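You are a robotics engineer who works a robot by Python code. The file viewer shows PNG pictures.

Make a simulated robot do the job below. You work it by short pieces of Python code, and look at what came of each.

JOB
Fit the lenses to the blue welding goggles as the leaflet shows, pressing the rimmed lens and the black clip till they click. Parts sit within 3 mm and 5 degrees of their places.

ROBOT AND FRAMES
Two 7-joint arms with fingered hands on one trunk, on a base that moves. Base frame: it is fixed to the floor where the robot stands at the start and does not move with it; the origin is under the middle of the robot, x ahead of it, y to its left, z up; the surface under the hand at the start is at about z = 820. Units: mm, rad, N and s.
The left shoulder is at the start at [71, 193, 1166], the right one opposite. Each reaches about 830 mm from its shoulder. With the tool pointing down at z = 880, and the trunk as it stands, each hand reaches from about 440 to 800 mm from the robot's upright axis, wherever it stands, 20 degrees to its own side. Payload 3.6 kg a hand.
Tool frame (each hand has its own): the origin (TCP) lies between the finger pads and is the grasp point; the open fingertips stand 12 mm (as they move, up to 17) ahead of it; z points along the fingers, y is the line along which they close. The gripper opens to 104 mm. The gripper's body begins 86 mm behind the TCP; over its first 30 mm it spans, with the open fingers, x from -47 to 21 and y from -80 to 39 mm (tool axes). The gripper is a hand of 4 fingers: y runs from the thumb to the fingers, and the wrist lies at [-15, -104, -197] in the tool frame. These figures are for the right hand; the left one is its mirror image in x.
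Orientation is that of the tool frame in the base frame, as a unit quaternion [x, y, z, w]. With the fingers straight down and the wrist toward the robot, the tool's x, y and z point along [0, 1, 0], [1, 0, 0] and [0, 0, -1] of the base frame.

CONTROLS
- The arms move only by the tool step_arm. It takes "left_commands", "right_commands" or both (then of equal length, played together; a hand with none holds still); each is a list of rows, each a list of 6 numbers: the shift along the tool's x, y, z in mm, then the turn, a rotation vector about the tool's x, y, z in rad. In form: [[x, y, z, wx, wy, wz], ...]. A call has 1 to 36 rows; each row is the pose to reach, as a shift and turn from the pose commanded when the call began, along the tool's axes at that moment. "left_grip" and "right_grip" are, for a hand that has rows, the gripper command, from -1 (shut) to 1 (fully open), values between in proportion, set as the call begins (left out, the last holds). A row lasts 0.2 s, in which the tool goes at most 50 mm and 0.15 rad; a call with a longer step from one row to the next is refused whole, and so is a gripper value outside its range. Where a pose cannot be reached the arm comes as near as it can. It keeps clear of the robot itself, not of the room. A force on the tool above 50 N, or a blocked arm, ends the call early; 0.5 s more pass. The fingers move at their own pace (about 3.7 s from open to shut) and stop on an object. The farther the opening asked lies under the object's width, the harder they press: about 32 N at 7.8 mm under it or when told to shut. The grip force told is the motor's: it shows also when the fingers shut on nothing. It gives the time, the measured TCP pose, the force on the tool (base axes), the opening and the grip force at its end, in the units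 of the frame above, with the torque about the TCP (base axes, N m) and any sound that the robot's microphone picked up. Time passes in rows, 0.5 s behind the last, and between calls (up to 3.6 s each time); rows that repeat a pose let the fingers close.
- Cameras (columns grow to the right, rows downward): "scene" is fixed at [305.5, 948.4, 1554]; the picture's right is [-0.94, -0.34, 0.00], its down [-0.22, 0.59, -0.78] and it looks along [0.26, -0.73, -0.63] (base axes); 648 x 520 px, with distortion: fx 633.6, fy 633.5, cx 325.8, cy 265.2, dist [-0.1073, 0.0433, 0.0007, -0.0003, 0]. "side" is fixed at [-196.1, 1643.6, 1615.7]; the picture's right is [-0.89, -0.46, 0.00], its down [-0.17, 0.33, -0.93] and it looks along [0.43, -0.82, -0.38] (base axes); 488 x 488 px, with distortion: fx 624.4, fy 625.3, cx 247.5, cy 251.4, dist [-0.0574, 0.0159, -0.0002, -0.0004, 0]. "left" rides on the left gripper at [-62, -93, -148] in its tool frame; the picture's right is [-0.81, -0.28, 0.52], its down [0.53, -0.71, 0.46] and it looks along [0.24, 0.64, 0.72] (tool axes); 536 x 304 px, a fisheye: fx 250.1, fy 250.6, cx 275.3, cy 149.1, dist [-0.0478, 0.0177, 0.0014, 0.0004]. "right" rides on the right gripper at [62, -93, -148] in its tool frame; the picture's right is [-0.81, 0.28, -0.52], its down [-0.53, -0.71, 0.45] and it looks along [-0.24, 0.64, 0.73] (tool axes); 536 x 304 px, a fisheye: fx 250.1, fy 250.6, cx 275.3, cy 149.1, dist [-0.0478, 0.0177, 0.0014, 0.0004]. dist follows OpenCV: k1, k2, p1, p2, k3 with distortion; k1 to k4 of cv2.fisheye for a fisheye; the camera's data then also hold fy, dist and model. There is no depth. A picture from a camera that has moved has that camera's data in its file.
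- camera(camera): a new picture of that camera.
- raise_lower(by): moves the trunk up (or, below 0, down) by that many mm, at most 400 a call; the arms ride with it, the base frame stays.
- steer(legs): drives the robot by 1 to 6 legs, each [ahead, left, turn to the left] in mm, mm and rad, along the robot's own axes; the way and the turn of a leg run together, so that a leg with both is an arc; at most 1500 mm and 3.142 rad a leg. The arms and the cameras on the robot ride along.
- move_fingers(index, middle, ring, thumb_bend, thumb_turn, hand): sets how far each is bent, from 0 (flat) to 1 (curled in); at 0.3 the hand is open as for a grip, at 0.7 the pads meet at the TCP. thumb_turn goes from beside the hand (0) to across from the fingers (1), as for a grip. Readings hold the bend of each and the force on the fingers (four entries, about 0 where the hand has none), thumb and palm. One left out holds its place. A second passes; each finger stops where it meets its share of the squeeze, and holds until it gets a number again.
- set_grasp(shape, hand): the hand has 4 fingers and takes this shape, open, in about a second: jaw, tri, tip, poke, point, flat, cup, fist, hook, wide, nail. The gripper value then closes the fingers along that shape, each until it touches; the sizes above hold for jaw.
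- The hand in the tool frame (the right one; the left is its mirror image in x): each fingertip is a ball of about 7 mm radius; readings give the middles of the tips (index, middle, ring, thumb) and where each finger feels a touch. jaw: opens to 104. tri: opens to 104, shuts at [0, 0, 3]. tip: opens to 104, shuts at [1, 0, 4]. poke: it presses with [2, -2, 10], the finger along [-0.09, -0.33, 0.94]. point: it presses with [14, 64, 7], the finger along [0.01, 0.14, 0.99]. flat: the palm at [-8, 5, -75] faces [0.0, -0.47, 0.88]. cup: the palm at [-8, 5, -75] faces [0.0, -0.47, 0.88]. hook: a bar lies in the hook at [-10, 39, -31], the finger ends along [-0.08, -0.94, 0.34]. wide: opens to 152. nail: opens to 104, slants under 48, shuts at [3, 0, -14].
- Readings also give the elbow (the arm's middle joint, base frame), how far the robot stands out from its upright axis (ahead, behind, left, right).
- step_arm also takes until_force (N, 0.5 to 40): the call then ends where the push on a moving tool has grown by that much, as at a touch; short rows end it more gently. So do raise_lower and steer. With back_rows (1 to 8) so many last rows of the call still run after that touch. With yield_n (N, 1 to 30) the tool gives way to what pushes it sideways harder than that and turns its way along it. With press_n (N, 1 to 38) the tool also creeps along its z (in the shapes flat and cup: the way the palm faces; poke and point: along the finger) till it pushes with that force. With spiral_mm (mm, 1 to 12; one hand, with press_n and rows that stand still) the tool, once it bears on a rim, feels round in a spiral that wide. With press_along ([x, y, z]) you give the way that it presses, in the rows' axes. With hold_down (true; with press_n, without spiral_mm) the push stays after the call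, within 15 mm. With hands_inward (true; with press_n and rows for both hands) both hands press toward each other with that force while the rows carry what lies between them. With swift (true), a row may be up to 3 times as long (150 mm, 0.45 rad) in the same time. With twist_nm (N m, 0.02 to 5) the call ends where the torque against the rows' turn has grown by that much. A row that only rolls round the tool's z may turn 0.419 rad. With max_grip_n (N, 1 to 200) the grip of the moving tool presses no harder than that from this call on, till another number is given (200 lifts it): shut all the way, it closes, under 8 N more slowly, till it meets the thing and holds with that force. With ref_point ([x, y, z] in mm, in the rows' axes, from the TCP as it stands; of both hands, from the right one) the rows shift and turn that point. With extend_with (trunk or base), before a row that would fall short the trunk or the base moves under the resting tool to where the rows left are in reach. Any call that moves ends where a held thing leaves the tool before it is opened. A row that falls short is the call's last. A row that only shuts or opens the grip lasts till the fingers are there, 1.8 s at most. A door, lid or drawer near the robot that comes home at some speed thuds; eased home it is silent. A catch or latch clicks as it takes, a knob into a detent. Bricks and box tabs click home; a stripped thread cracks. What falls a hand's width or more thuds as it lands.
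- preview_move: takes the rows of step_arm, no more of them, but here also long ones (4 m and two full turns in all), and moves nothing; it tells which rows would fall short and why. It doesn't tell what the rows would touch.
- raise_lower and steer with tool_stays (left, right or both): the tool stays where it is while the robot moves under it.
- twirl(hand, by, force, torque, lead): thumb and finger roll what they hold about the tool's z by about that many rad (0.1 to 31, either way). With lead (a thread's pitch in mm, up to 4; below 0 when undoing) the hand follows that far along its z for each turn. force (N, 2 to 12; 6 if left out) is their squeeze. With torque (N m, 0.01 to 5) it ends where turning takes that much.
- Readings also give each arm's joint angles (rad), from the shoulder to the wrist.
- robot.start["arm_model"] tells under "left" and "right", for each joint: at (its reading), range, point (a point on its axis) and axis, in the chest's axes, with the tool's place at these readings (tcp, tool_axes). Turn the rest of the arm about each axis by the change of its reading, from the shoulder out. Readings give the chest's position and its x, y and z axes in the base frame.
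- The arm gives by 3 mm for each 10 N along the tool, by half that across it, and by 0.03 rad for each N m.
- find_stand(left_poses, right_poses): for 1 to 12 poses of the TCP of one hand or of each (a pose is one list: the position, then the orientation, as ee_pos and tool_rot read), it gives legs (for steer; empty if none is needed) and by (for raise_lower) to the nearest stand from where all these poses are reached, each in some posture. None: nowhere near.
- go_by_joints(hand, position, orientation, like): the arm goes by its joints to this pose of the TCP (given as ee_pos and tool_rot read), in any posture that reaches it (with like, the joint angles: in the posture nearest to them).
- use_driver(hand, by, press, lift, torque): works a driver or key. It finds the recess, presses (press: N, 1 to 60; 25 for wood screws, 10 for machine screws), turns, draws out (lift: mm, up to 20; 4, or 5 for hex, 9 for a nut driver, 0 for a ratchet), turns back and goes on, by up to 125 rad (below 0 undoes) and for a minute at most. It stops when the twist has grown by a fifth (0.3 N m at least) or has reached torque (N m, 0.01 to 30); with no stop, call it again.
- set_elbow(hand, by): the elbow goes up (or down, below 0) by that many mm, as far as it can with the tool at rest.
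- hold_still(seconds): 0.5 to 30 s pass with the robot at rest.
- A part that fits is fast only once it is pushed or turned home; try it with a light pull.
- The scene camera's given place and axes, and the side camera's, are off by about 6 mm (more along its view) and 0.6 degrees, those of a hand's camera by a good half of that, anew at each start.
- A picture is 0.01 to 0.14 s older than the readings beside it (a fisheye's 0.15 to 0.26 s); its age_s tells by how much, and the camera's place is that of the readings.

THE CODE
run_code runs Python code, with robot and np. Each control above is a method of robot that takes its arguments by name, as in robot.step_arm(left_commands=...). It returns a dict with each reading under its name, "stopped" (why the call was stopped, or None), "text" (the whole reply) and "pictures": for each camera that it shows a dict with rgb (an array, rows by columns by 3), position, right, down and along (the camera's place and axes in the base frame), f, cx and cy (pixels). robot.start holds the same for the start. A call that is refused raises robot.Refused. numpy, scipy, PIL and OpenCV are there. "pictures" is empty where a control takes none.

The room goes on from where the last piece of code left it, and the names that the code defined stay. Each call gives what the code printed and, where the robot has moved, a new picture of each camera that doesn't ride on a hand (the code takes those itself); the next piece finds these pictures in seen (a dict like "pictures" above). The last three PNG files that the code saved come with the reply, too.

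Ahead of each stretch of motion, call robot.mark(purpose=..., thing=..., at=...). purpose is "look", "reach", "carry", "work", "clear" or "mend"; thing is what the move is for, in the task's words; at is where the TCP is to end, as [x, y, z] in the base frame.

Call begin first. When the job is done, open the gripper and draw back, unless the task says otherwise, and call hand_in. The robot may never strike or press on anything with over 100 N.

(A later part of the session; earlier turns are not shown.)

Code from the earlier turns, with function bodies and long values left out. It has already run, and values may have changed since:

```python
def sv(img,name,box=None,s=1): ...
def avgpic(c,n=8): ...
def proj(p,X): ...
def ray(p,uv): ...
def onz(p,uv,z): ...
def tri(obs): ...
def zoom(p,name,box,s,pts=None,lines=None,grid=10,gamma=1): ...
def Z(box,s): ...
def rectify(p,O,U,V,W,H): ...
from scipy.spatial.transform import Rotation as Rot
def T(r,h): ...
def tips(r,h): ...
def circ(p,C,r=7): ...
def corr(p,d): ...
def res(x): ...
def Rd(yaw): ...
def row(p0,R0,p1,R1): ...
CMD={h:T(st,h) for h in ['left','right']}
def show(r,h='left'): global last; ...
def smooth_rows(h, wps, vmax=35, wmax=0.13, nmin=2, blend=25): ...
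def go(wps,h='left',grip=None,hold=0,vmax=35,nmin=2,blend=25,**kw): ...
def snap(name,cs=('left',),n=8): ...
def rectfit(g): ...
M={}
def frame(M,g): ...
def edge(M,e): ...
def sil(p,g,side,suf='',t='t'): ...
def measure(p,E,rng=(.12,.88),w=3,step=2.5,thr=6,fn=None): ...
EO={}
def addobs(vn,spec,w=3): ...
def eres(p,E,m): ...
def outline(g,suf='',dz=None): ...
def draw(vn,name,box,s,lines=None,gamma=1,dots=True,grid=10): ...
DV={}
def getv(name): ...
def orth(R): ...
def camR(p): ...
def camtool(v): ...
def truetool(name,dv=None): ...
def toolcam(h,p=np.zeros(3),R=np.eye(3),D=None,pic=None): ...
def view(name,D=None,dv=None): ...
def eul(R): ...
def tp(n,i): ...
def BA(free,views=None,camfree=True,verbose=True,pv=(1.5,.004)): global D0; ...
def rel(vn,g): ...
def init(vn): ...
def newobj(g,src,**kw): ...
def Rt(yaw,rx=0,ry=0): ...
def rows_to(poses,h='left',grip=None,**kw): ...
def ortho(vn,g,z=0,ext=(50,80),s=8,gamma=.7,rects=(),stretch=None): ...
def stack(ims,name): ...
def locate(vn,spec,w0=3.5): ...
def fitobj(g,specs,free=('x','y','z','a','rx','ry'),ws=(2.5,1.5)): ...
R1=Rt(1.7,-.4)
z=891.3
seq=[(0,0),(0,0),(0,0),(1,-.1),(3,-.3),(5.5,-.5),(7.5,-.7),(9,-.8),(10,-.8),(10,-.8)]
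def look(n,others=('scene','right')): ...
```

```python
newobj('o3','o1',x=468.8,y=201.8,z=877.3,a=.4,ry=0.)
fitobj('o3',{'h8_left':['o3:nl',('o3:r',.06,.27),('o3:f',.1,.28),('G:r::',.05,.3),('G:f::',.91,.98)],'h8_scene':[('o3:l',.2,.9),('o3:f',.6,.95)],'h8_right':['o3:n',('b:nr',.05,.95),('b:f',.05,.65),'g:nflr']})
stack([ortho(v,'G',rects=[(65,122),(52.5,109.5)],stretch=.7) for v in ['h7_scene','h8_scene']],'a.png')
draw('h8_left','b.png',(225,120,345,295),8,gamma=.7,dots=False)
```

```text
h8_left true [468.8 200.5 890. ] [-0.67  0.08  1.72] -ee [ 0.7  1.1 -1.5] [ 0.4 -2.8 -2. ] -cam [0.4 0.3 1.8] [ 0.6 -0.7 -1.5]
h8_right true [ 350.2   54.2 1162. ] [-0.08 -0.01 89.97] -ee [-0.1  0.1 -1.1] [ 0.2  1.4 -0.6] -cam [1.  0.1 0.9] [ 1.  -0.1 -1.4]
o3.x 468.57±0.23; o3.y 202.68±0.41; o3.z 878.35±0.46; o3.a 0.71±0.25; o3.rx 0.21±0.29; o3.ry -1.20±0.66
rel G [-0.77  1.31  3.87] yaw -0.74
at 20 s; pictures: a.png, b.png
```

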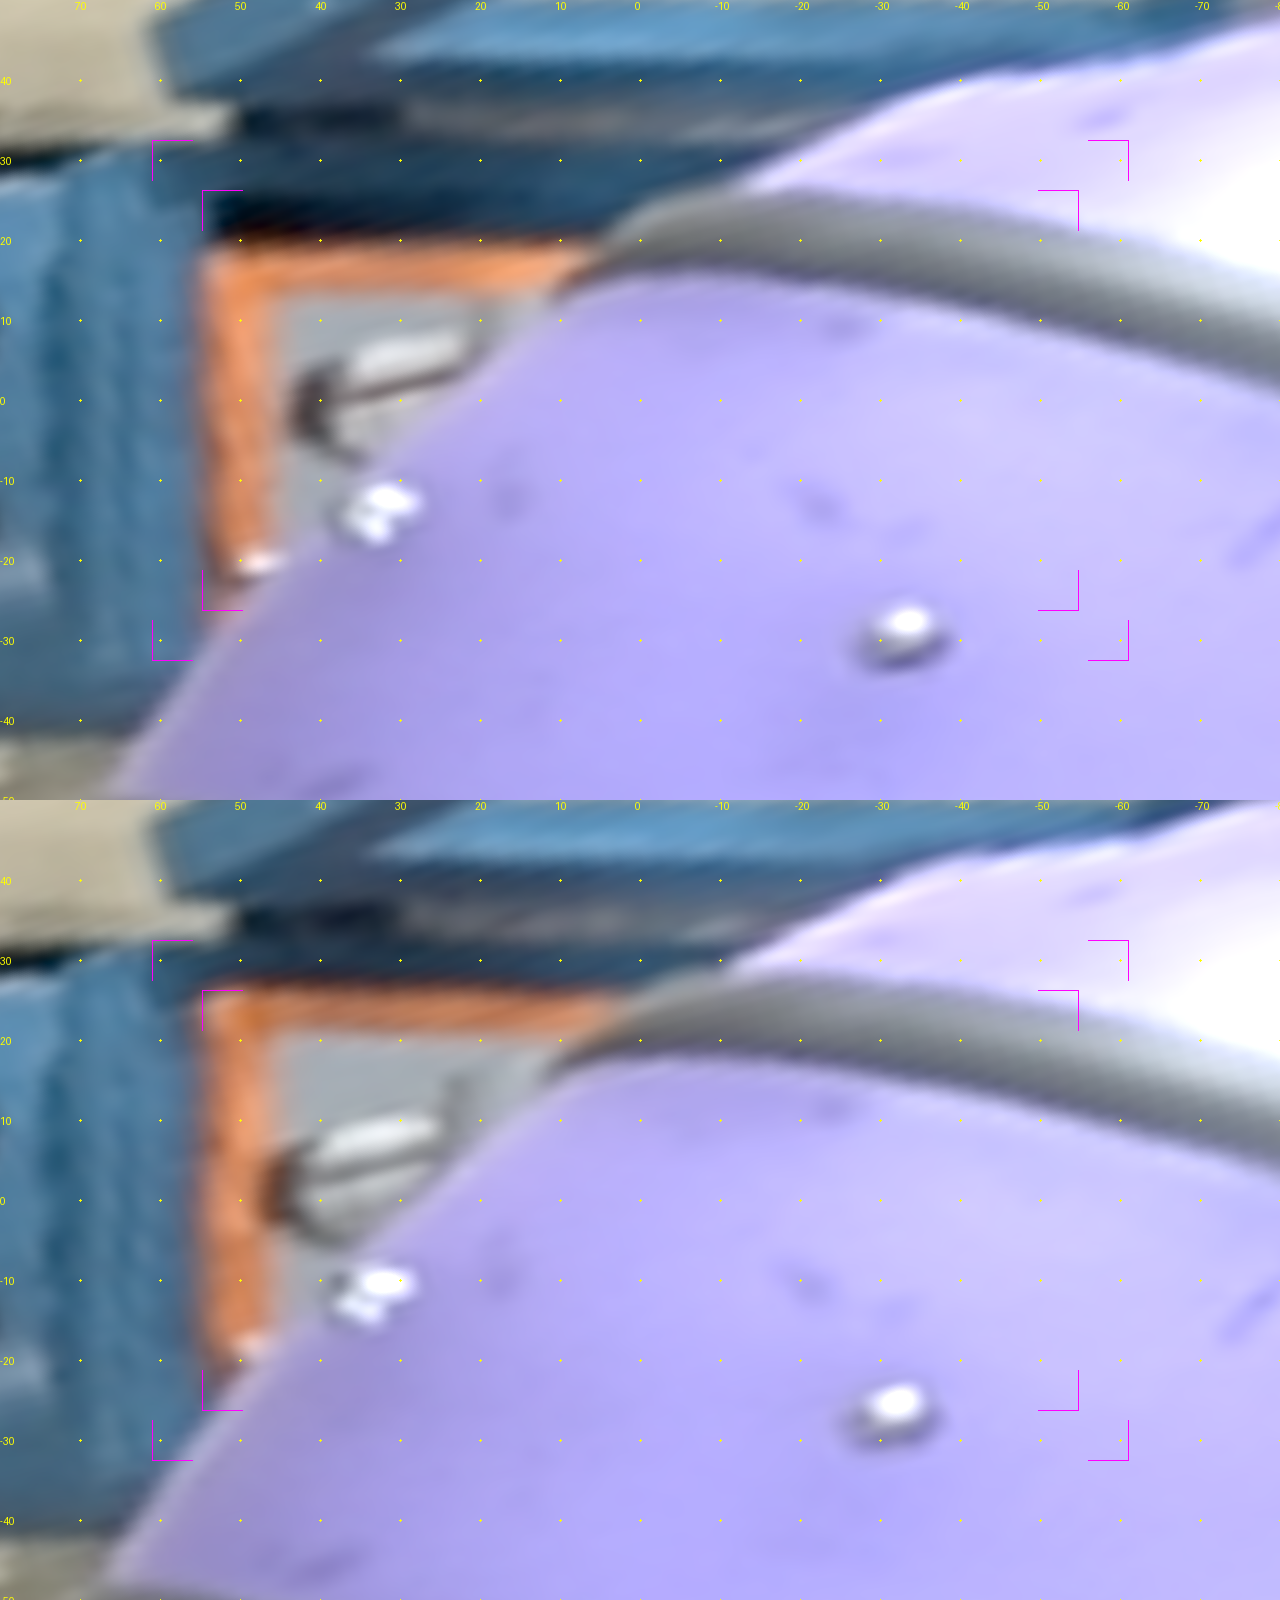

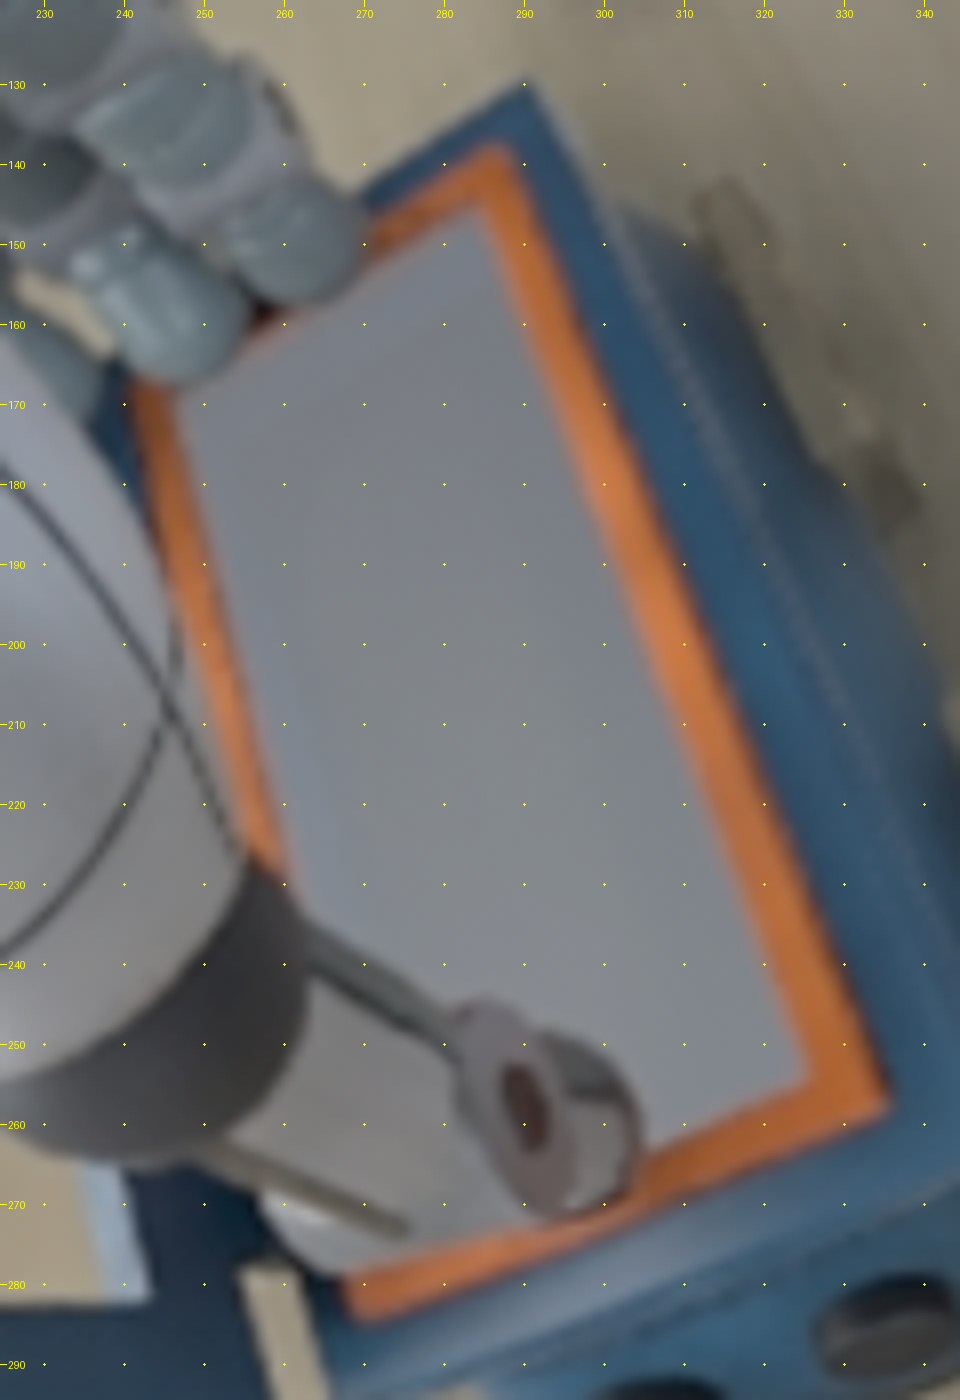

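```python
p0=np.array([468.8,200.3,888.8]); CMD['left']=(p0,Rt(1.7,-.5))
robot.mark(purpose='mend',thing='rimmed lens',at=[469.7,198.8,887])
r=rows_to([(p0+np.array([.9,-1.5,0])*t,Rt(1.7+1.1*t,-.5)) for t in [.3,.65,1,1,1]],press_n=4)
look('h9')
locate('h9_left',[('b:n',.03,.8),('b:r',.03,.42)])
newobj('o4','o3',x=469.2,y=201.6,a=1.4,z=877.5)
fitobj('o4',{'h9_left':['o4:nl',('o4:r',.06,.27),('o4:f',.1,.28),('G:r::',.05,.3),('G:f::',.91,.98)],'h9_scene':[('o4:l',.2,.9),('o4:f',.6,.95)],'h9_right':['o4:n',('b:nr',.05,.95),('b:f',.05,.65),'g:nflr']})
stack([ortho(v,'G',rects=[(65,122),(52.5,109.5)],stretch=.7) for v in ['h9_left','h9_scene']],'a.png')
```

```text
t 21.6 stopped None pos [469.5 197.2 890.8] eul [-0.34  0.24  2.63] F [-2.0, 0.0, 3.4] Tq [0.04, 0.01, -0.02] w 81.0 gf 0.0
  tips [[-6.2, 47.1, 3.7], [11.3, 47.5, 3.8], [27.7, 48.3, -0.4], [0.4, -47.9, 3.1]] ff [0.1, 1.5, 0.1, 0.0, 1.9, 0.0] bend [0.39, 0.39, 0.39, 0.39, 0.99]
   left_mean force [-0.9, 0.4, 4.8]
   left_touch [None, [6.9, 48.2, 11.7], None, [-2.4, -53.0, 11.1]]
   right_mean force [0.23, 0.13, 0.21]
   left joints allow a turn about the tool's z of [2.443, -2.094]
camtool [468.445 199.141 890.116] [-0.43  0.17  2.65]
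h9_left true [469.9 198.7 889.8] [-0.37  0.16  2.57] -ee [ 0.4  1.5 -1. ] [-0.4 -1.3 -1.2] -cam [ 1.5 -0.5 -0.3] [ 1.1 -0.1 -1.5]

h9_left true [469.9 199.3 890. ] [-0.4   0.15  2.56] -ee [ 0.4  2.1 -0.8] [-1.  -1.6 -1.3] -cam [ 1.5  0.1 -0.1] [ 0.5 -0.4 -1.6]
h9_right true [ 349.9   54.3 1162. ] [-0.1   0.01 89.98] -ee [-0.5  0.1 -1. ] [-0.1  1.2 -0.4] -cam [0.8 0.  1. ] [ 0.8 -0.5 -1.2]
o4.x 469.57±0.21; o4.y 202.39±0.39; o4.z 878.32±0.44; o4.a 1.29±0.24; o4.rx 0.35±0.28; o4.ry -0.69±0.72
rel G [0.22 0.99 3.84] yaw -0.16
at 22 s; pictures: scene, side, a.png
```

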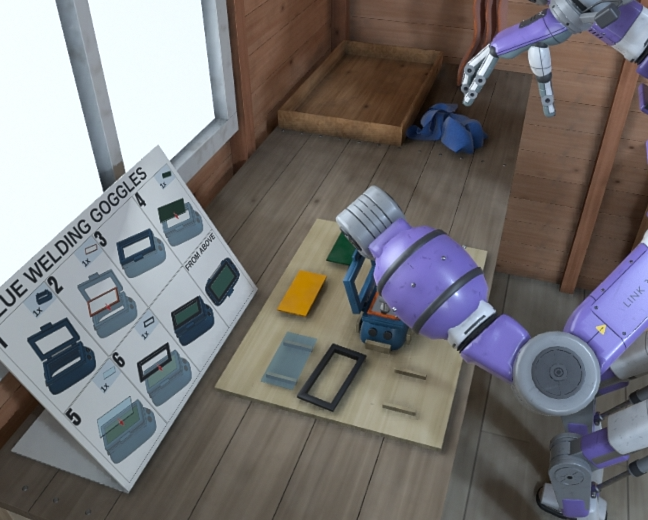

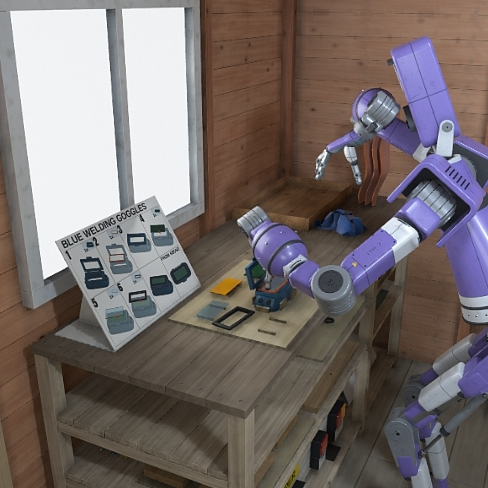

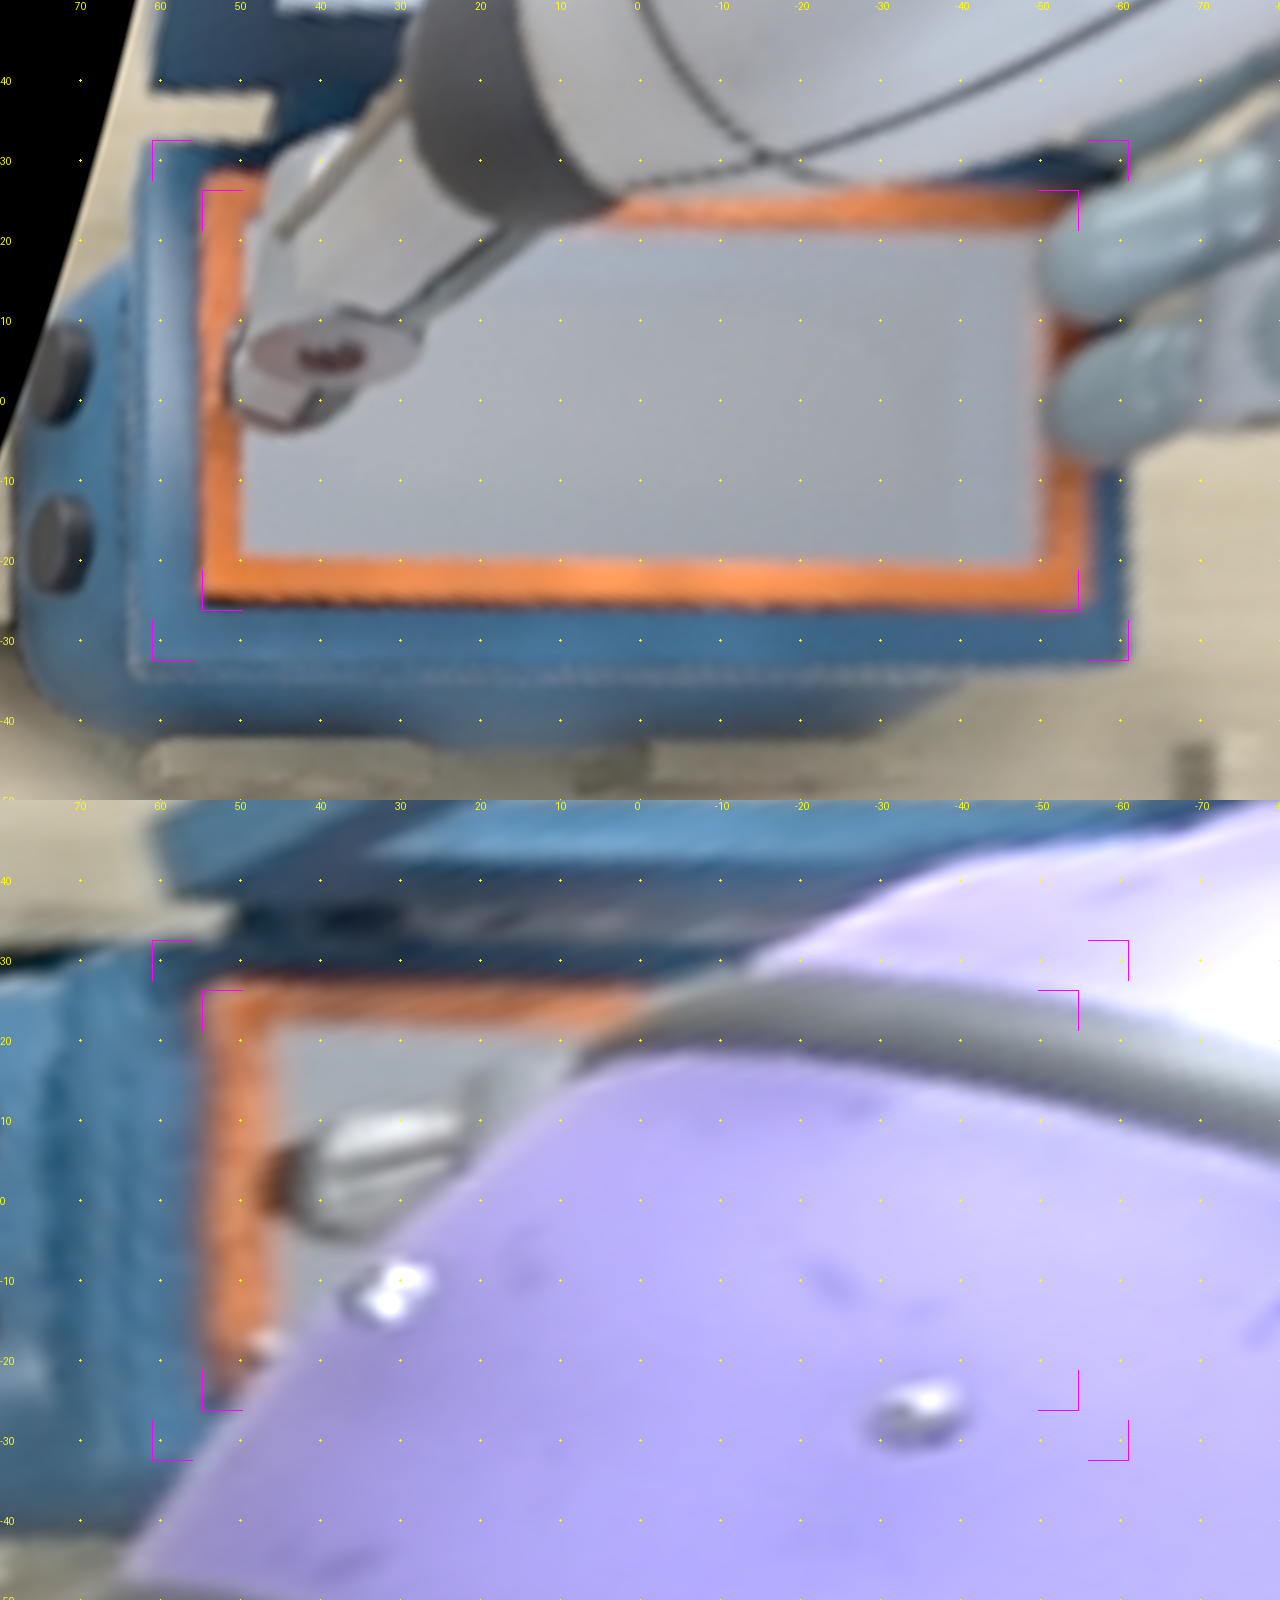

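```python
p0=np.array([469.8,199,888.8]); CMD['left']=(p0,Rt(2.6,-.4))
robot.mark(purpose='mend',thing='rimmed lens',at=[469.2,197.3,887])
r=rows_to([(p0+np.array([-.6,-1.7,0])*t,Rt(2.6+.45*t,-.4)) for t in [.35,.7,1,1,1]],press_n=4)
def chk(n,g,src,**kw):
    look(n); locate(n+'_left',[('b:n',.03,.8),('b:r',.03,.42)])
    newobj(g,src,**kw)
    fitobj(g,{n+'_left':[g+':nl',(g+':r',.06,.27),(g+':f',.1,.28),('G:r::',.05,.3),('G:f::',.91,.98)],n+'_scene':[(g+':l',.2,.9),(g+':f',.6,.95)],n+'_right':[g+':n',('b:nr',.05,.95),('b:f',.05,.65),'g:nflr']})
    stack([ortho(v,'G',rects=[(65,122),(52.3,109.3)],stretch=.7) for v in [n+'_left',n+'_scene']],'a.png')
chk('h10','o5','o4',y=201.6,z=877)
```

```text
t 22.9 stopped None pos [470.5 196.1 888.4] eul [-0.57  0.13  3.21] F [0.4, 0.5, 1.7] Tq [-0.03, -0.03, 0.02] w 81.5 gf 0.0
  tips [[-6.2, 47.1, 3.7], [11.3, 47.5, 3.8], [27.7, 48.3, -0.4], [0.1, -49.4, 2.7]] ff [0.0, 2.1, 0.0, 0.0, 0.6, 0.0] bend [0.39, 0.39, 0.39, 0.38, 0.98]
   left_mean force [-0.43, 0.39, 2.23]
   left_touch [None, [8.6, 47.7, 12.2], None, [-3.4, -53.3, 11.7]]
   right_mean force [0.3, -0.12, 0.12]
   left joints allow a turn about the tool's z of [2.443, -2.094]
   heard snap
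camtool [469.006 197.888 885.903] [-0.59  0.06  3.13]
h10_left true [469.9 197.4 886.2] [-0.56  0.09  3.11] -ee [-0.6  1.3 -2.2] [ 0.2 -0.7 -1.7] -cam [ 0.9 -0.5  0.3] [ 0.6  0.5 -0.3]

h10_left true [469.9 197.6 886.7] [-0.5   0.02  3.08] -ee [-0.6  1.5 -1.7] [ 1.4 -1.9 -2.2] -cam [ 0.9 -0.3  0.8] [ 1.7 -0.7 -0.8]
h10_right true [ 350.3   54.4 1162.1] [-0.08 -0.   89.95] -ee [-0.1  0.1 -1. ] [ 0.1  1.4 -0.8] -cam [1.1 0.  1. ] [ 1.  -0.  -1.7]
o5.x 469.67±0.21; o5.y 200.94±0.39; o5.z 875.18±0.44; o5.a 2.05±0.24; o5.rx 0.78±0.28; o5.ry -1.55±0.70
rel G [ 0.29 -0.47  0.7 ] yaw 0.6
at 23 s; pictures: scene, side, a.png
```

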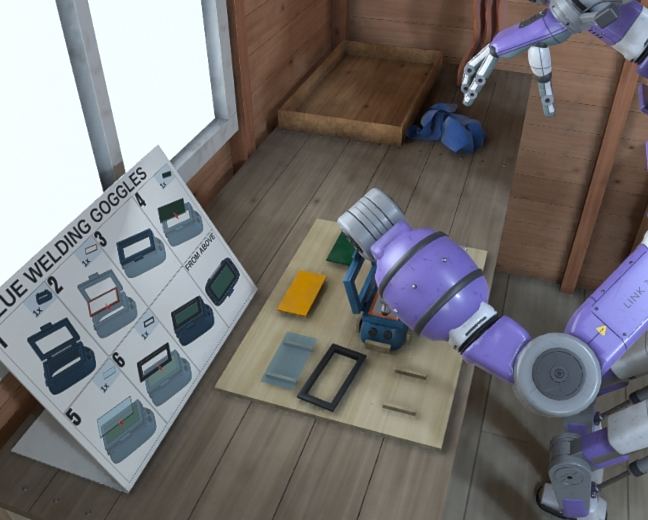

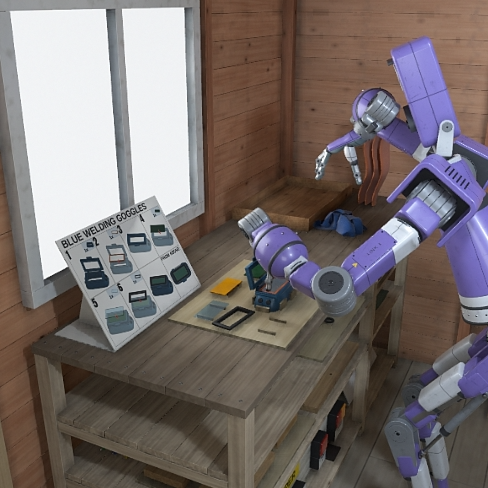

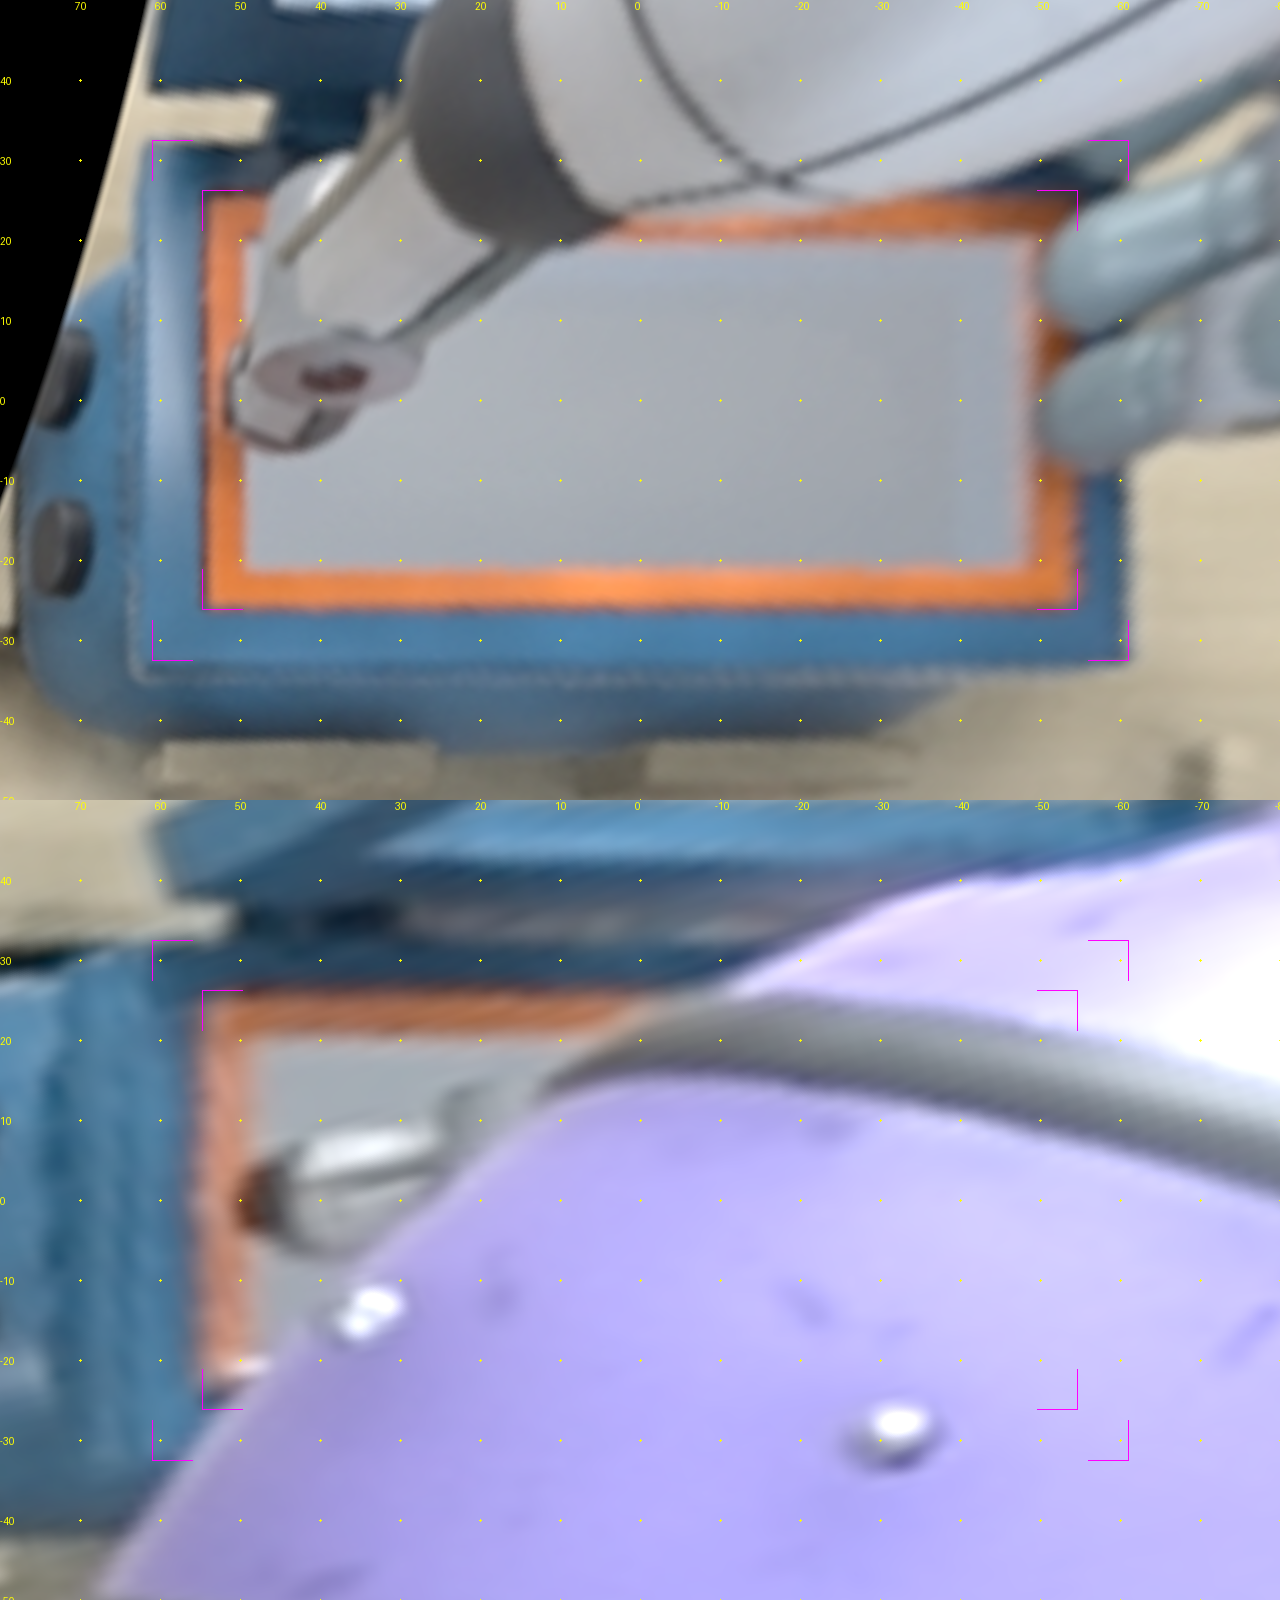

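```python
p0=np.array([469.9,197.5,885.8]); CMD['left']=(p0,Rt(3.1,-.5))
robot.mark(purpose='work',thing='rimmed lens',at=[469.9,197.8,885])
r=rows_to([(p0+[0,.3,0],Rt(3.1,-.6))]*5,press_n=14)
chk('h11','o6','o5')
```

```text
t 24.1 stopped None pos [470.8 196.1 888.1] eul [-0.81 -0.32  3.32] F [-1.2, 0.0, 14.5] Tq [0.01, -0.03, 0.05] w 79.8 gf 0.0
  tips [[-6.2, 47.1, 3.7], [11.3, 47.5, 3.8], [27.7, 48.3, -0.4], [0.1, -49.4, 2.7]] ff [0.0, 7.5, 0.1, 0.0, 6.7, 0.0] bend [0.39, 0.39, 0.39, 0.4, 0.98]
   left_mean force [-0.79, -0.42, 13.3]
   left_touch [None, [8.4, 48.1, 11.9], None, [-4.0, -54.6, 10.0]]
   right_mean force [-0.11, -0.25, 0.05]
   left joints allow a turn about the tool's z of [2.443, -2.094]
camtool [470.733 196.799 884.682] [-0.9  -0.36  3.25]
h11_left true [470.3 196.7 885.1] [-0.83 -0.33  3.17] -ee [-0.5  0.6 -3. ] [-0.3 -0.2 -2.7] -cam [-0.5 -0.1  0.5] [ 1.3  0.6 -1.5]

h11_left true [470.3 197.1 885.8] [-0.76 -0.4   3.13] -ee [-0.5  1.  -2.3] [ 1.  -1.4 -3.4] -cam [-0.4  0.3  1.1] [ 2.6 -0.6 -2.2]
h11_right true [ 349.9   53.7 1161.7] [-0.07 -0.03 89.97] -ee [-0.8  0.5 -0.3] [ 0.6  1.5 -0.5] -cam [ 0.6 -0.4  1. ] [ 0.9  0.8 -1.8]
o6.x 469.67±0.21; o6.y 201.34±0.40; o6.z 875.08±0.44; o6.a 2.08±0.24; o6.rx 1.13±0.28; o6.ry -1.66±0.71
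rel G [ 0.29 -0.07  0.6 ] yaw 0.63
at 24 s; pictures: scene, side, a.png
```

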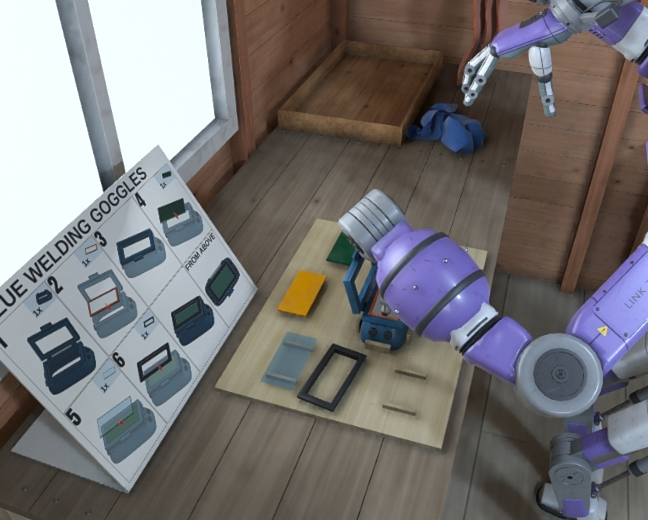

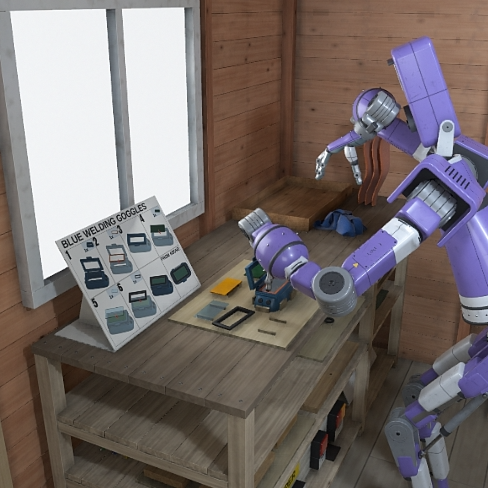

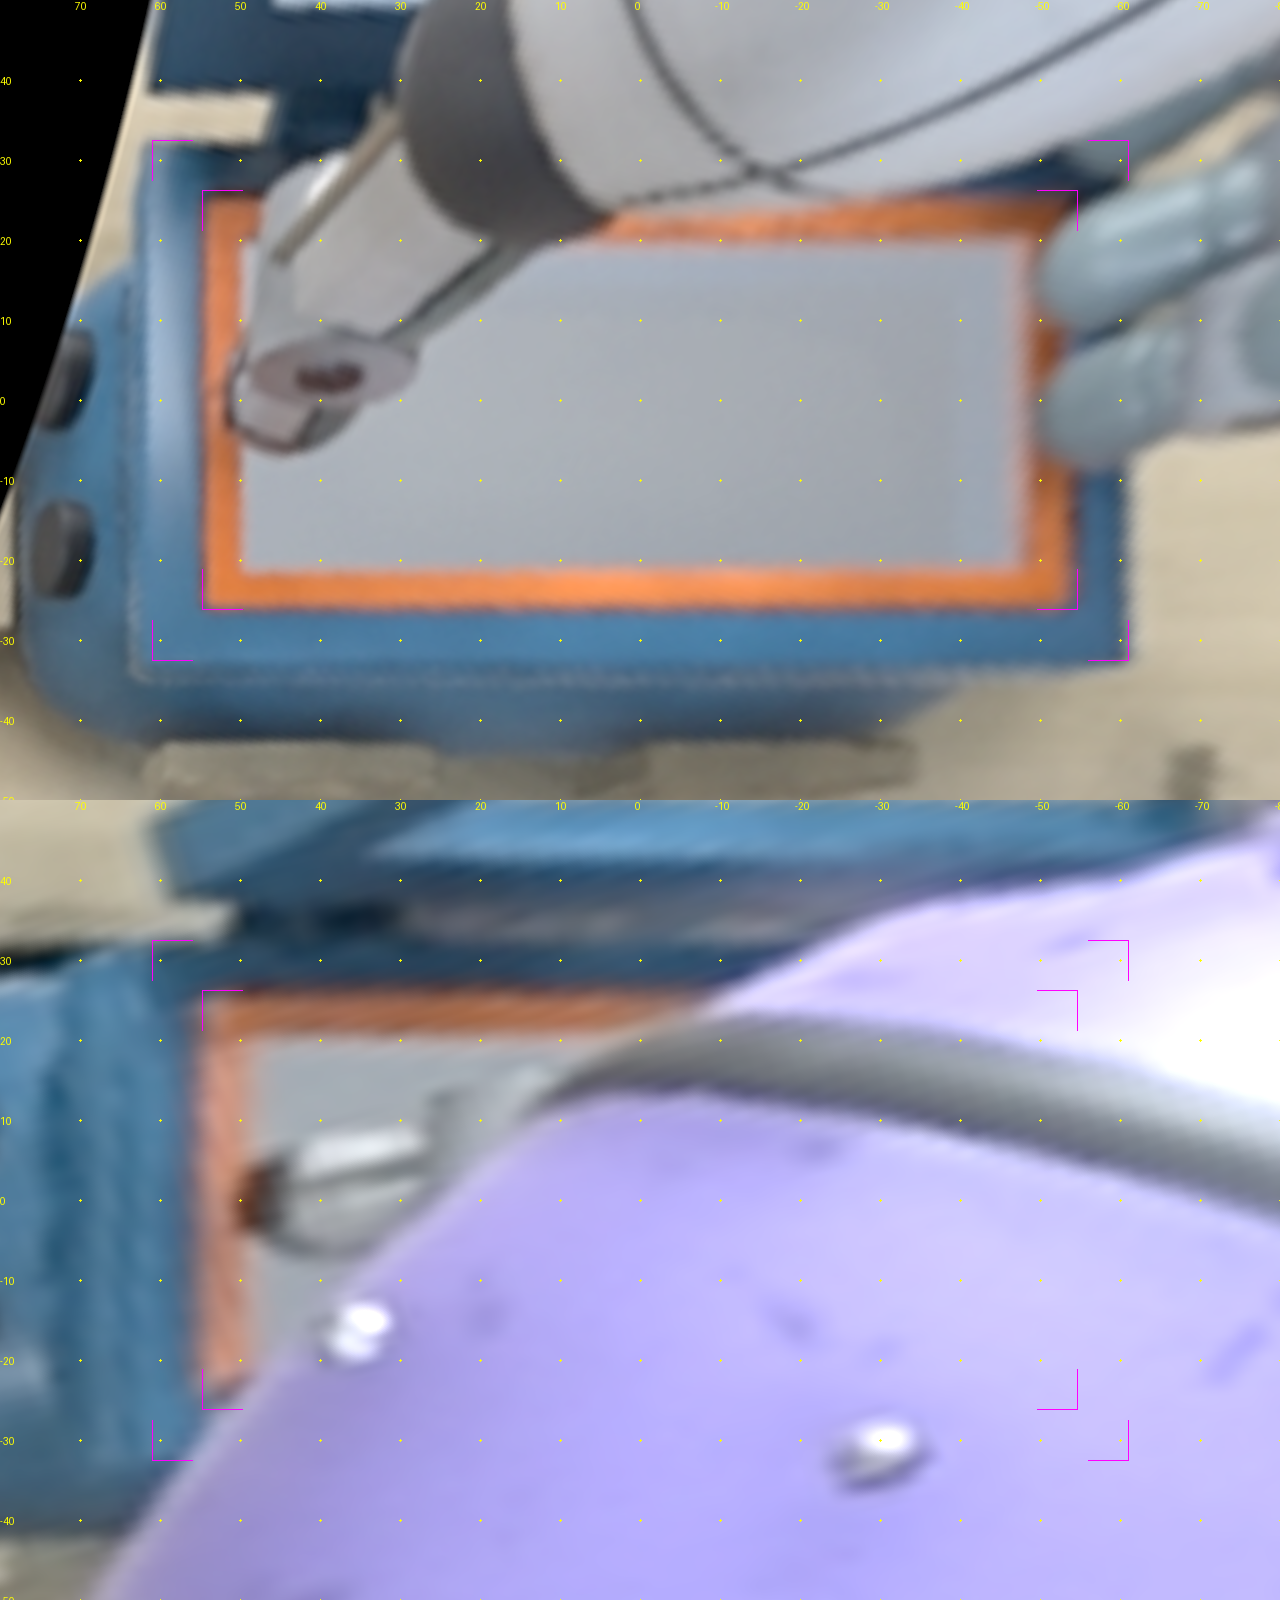

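```python
def flap_pose(m,g,th):
    c,R=frame(m,'G'); Ry=Rot.from_euler('y',th,degrees=True).as_matrix(); H=np.array([m['H.x'],0,m['H.z']])
    q=c+R@(H+Ry@(np.array([0,0,m['H.t']])-H))
    m.update({g+'.x':q[0],g+'.y':q[1],g+'.z':q[2],g+'.a':m['G.a'],g+'.ry':th,g+'.L':m['G.L'],g+'.W':m['G.W'],g+'.t':m['H.t']})
M.update({'H.x':35.9,'H.z':-.2,'H.t':10.8,'H.th':104.6}); flap_pose(M,'F',M['H.th'])
TIE=[lambda m:flap_pose(m,'F',m['H.th'])]
for w in(2,1.5):
    addobs('h2_scene',['F:l::',('F:n::',.68,.95),('F:n::',.05,.25),'F:r::t',('F:f::t',.02,.09)],w=w)
    addobs('s0_left',['F:l::',('F:n::',.68,.95),('F:n::',.05,.3),'F:r::t',('F:n::t',.68,.95)],w=w)
    addobs('s0_right',['F:l::t',('F:n::t',.05,.3),('F:n::t',.7,.95)],w=w)
    addobs('h4_left',[('F:l::t',.7,.95),('F:f::t',.9,.98)],w=w)
    addobs('h6_left',[('F:l::t',.6,.95),('F:f::t',.9,.98)],w=w)
    BA(['H.x','H.z','H.t','H.th'],views=['h2_scene','s0_left','s0_right','h4_left','h6_left'],camfree=False,verbose=w==1.5)
draw('h2_scene','a.png',(335,225,400,325),10,gamma=.7,lines=[outline('F'),outline('F','','t')])
tab=[tri([(view('h2_scene'),(352.3,256)),(view('s0_left'),(408.3,48.5)),(view('s0_right'),(169,101.8))]),tri([(view('h2_scene'),(358.3,244.5)),(view('s0_left'),(420.8,39.3)),(view('s0_right'),(182.8,110))])]
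c,R=frame(M,'F')
for X,e in tab: print('tab',X,(X-c)@R,e)
CMD['left']=(np.array([470.3,197,885.]),Rt(3.1,-.6))
p,R=CMD['left']
pv=robot.preview_move(left_commands=[row(p,R,q,Rd(a)) for q,a in [((460,197,935),12),((480,192,972),75),((500,193,968),91.4),((497,193,936),91.4),((440,193,940),91.4),((392,192,897),91.4),((400,190,930),91.4),((593,54,900),91.4),((593,54,839),91.4),((593,54,910),91.4),((469,201,910),91.4),((469,201,897),91.4),((586,354,910),91.4),((586,354,839),91.4),((514,360,839),83.6)]])
print(pv['text'])
```

```text
none h4_left ('F', 'l', '', 't')
h4_left true [461.5 200.  898.5] [-0.13  0.19  1.2 ] -ee [-0.  -0.3  0.1] [ 1.7  1.4 -3. ] -cam [-0.3 -0.4  0.8] [ 0.8  2.4 -2.8]
h6_left true [448.9 210.  889.8] [-0.69  0.02  6.12] -ee [ 0.6  0.5 -0.7] [ 0.  -0.3 -5.3] -cam [ 0.9 -0.8 -0.1] [ 0.5 -0.8 -4.5]
s0_left true [ 350.6  465.8 1086.3] [-0.02  0.01 90.05] -ee [ 0.2  0.6 -1.3] [-1.6 -1.7  0.9] -cam [ 0.4 -0.3 -1.4] [-0.6  0.1  0. ]
s0_right true [ 349.7   54.  1162.2] [-0.1  -0.05 90.  ] -ee [-0.9 -0.2 -0.8] [0.8 1.1 0. ] -cam [ 0.3 -0.2  1.3] [ 1.8 -0.7 -0.8]
H.x 35.47±0.09; H.z -0.21±0.19; H.t 12.08±0.27; H.th 104.56±0.31
  off ('s0_right', ('G', 'f', 'i', 'ti'), (0.15, 0.7)) 0.54 7
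  off ('h6_left', ('o1', 'l', '', 't'), (0.08, 0.35)) 0.53 6
  off ('h6_left', ('F', 'l', '', 't'), (0.6, 0.95)) 0.73 8
  off ('h4_left', ('F', 'l', '', 't'), (0.7, 0.95)) 1.16 3
tab [531.863 218.378 948.082] [-42.872  15.394  -4.293] [array([0.2, 0.8]), array([ 0.2, -0.6]), array([ 0.1, -0.3])]
tab [532.533 187.178 949.029] [-43.759 -15.814  -4.647] [array([-0. ,  0.2]), array([ 0.2, -0.1]), array([ 0. , -0.2])]
left hand would fall short: row 6, 7 (row 6: joint 4 at its end (1 is at the shoulder); short by 28.0 mm and 0.0 rad; another posture of the arm reaches the last pose; with extend_with the robot looks for a place from which the rows are in reach)
left fingertips at the last pose, as now bent (base frame): [[559.0, 349.0, 830.0], [561.0, 366.0, 829.0], [564.0, 381.0, 833.0], [464.0, 365.0, 831.0]]
at 24 s; pictures: scene, side, a.png
```

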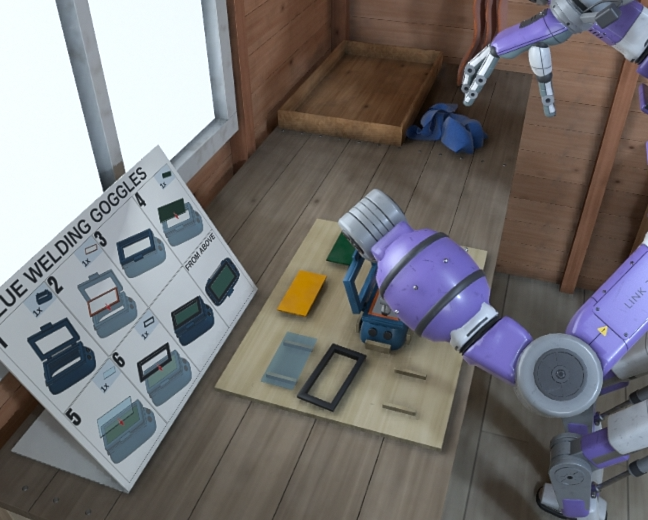

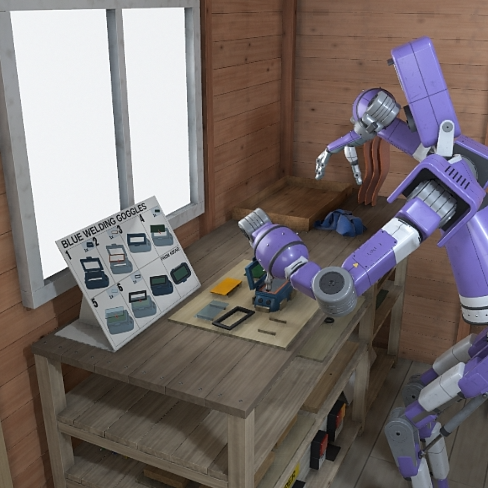

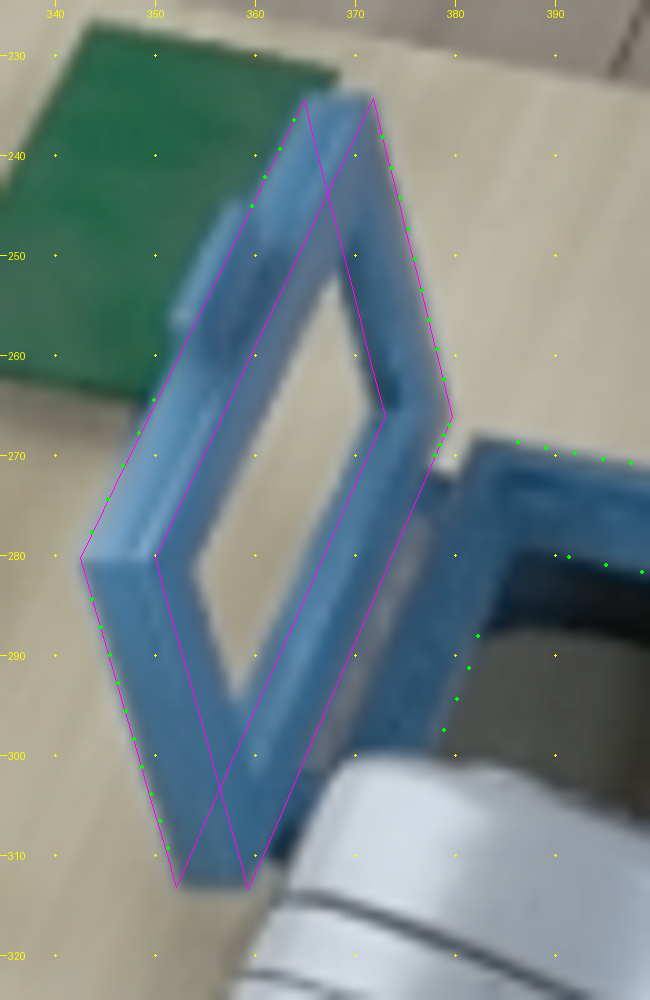

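```python
M['H.t']=11.6; TIE=[]
for k in list(EO):
    if k[1][0]=='F' and k[0] in('h4_left','h6_left'): del EO[k]
cG,RG=frame(M,'G'); RF=Rt(4.6,-.6)
def arc(th,extra=0):
    t=np.radians(th); rr=np.interp(th,[0,45,105],[8.5,8.5,6.5])+extra; rho=np.interp(th,[0,105],[62,63])
    q=np.array([M['H.x'],0,M['H.z']])+rho*np.array([-np.cos(t),0,np.sin(t)])+(M['H.t']+rr)*np.array([np.sin(t),0,np.cos(t)])
    return cG+RG@q+[3.1,0,3.3]
print(arc(104.6,4),arc(70),arc(0))
robot.mark(purpose='reach',thing='flap of the goggles',at=list(map(float,arc(104.6,4))))
r=go([((467,199,966),RF),((548,203,966),RF),(arc(104.6,4),RF)],vmax=28,blend=20)
if not r['stopped']:
    snap('f0',('left','scene'))
    robot.mark(purpose='work',thing='flap of the goggles',at=list(map(float,arc(0))))
    r=rows_to([(arc(t),RF) for t in np.linspace(104.6,70,11)],until_force=8)
    look('f1',('scene','right','side'))
    flap_pose(M,'F1',70)
    draw('f1_left','a.png',(190,100,450,304),5,gamma=.7,lines=[outline('F1'),outline('G')])
    draw('f1_right','b.png',(100,80,220,200),7,gamma=.7,lines=[outline('F1'),outline('G')])
```

```text
[545.193 203.239 932.958] [504.599 202.211 943.047] [445.946 200.726 897.67 ]
t 26.2 stopped None pos [546.6 202.  929.8] eul [-0.9   0.38  4.7 ] F [-0.4, -0.6, 1.0] Tq [0.01, 0.0, 0.01] w 80.3 gf 0.1
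  tips [[-6.2, 47.1, 3.7], [11.3, 47.5, 3.8], [27.7, 48.3, -0.4], [0.0, -48.3, 1.8]] ff [0.2, 0.1, 0.0, 0.0, 0.0, 0.0] bend [0.39, 0.39, 0.39, 0.39, 0.99]
   left joints allow a turn about the tool's z of [1.92, -4.014]
t 28.9 stopped None pos [504.4 201.8 936.8] eul [-0.9   0.38  4.7 ] F [-0.5, 0.3, 0.1] Tq [0.01, 0.02, 0.01] w 81.0 gf 0.1
  tips [[-6.2, 47.1, 3.7], [11.3, 47.5, 3.8], [27.7, 48.3, -0.4], [0.0, -48.3, 1.8]] ff [0.1, 0.1, 0.1, 0.0, 0.1, 0.0] bend [0.39, 0.39, 0.39, 0.39, 0.99]
   left joints allow a turn about the tool's z of [2.269, -3.491]
camtool [503.425 202.669 936.965] [-0.91  0.21  4.74]
at 29 s; pictures: scene, side, a.png, b.png
```

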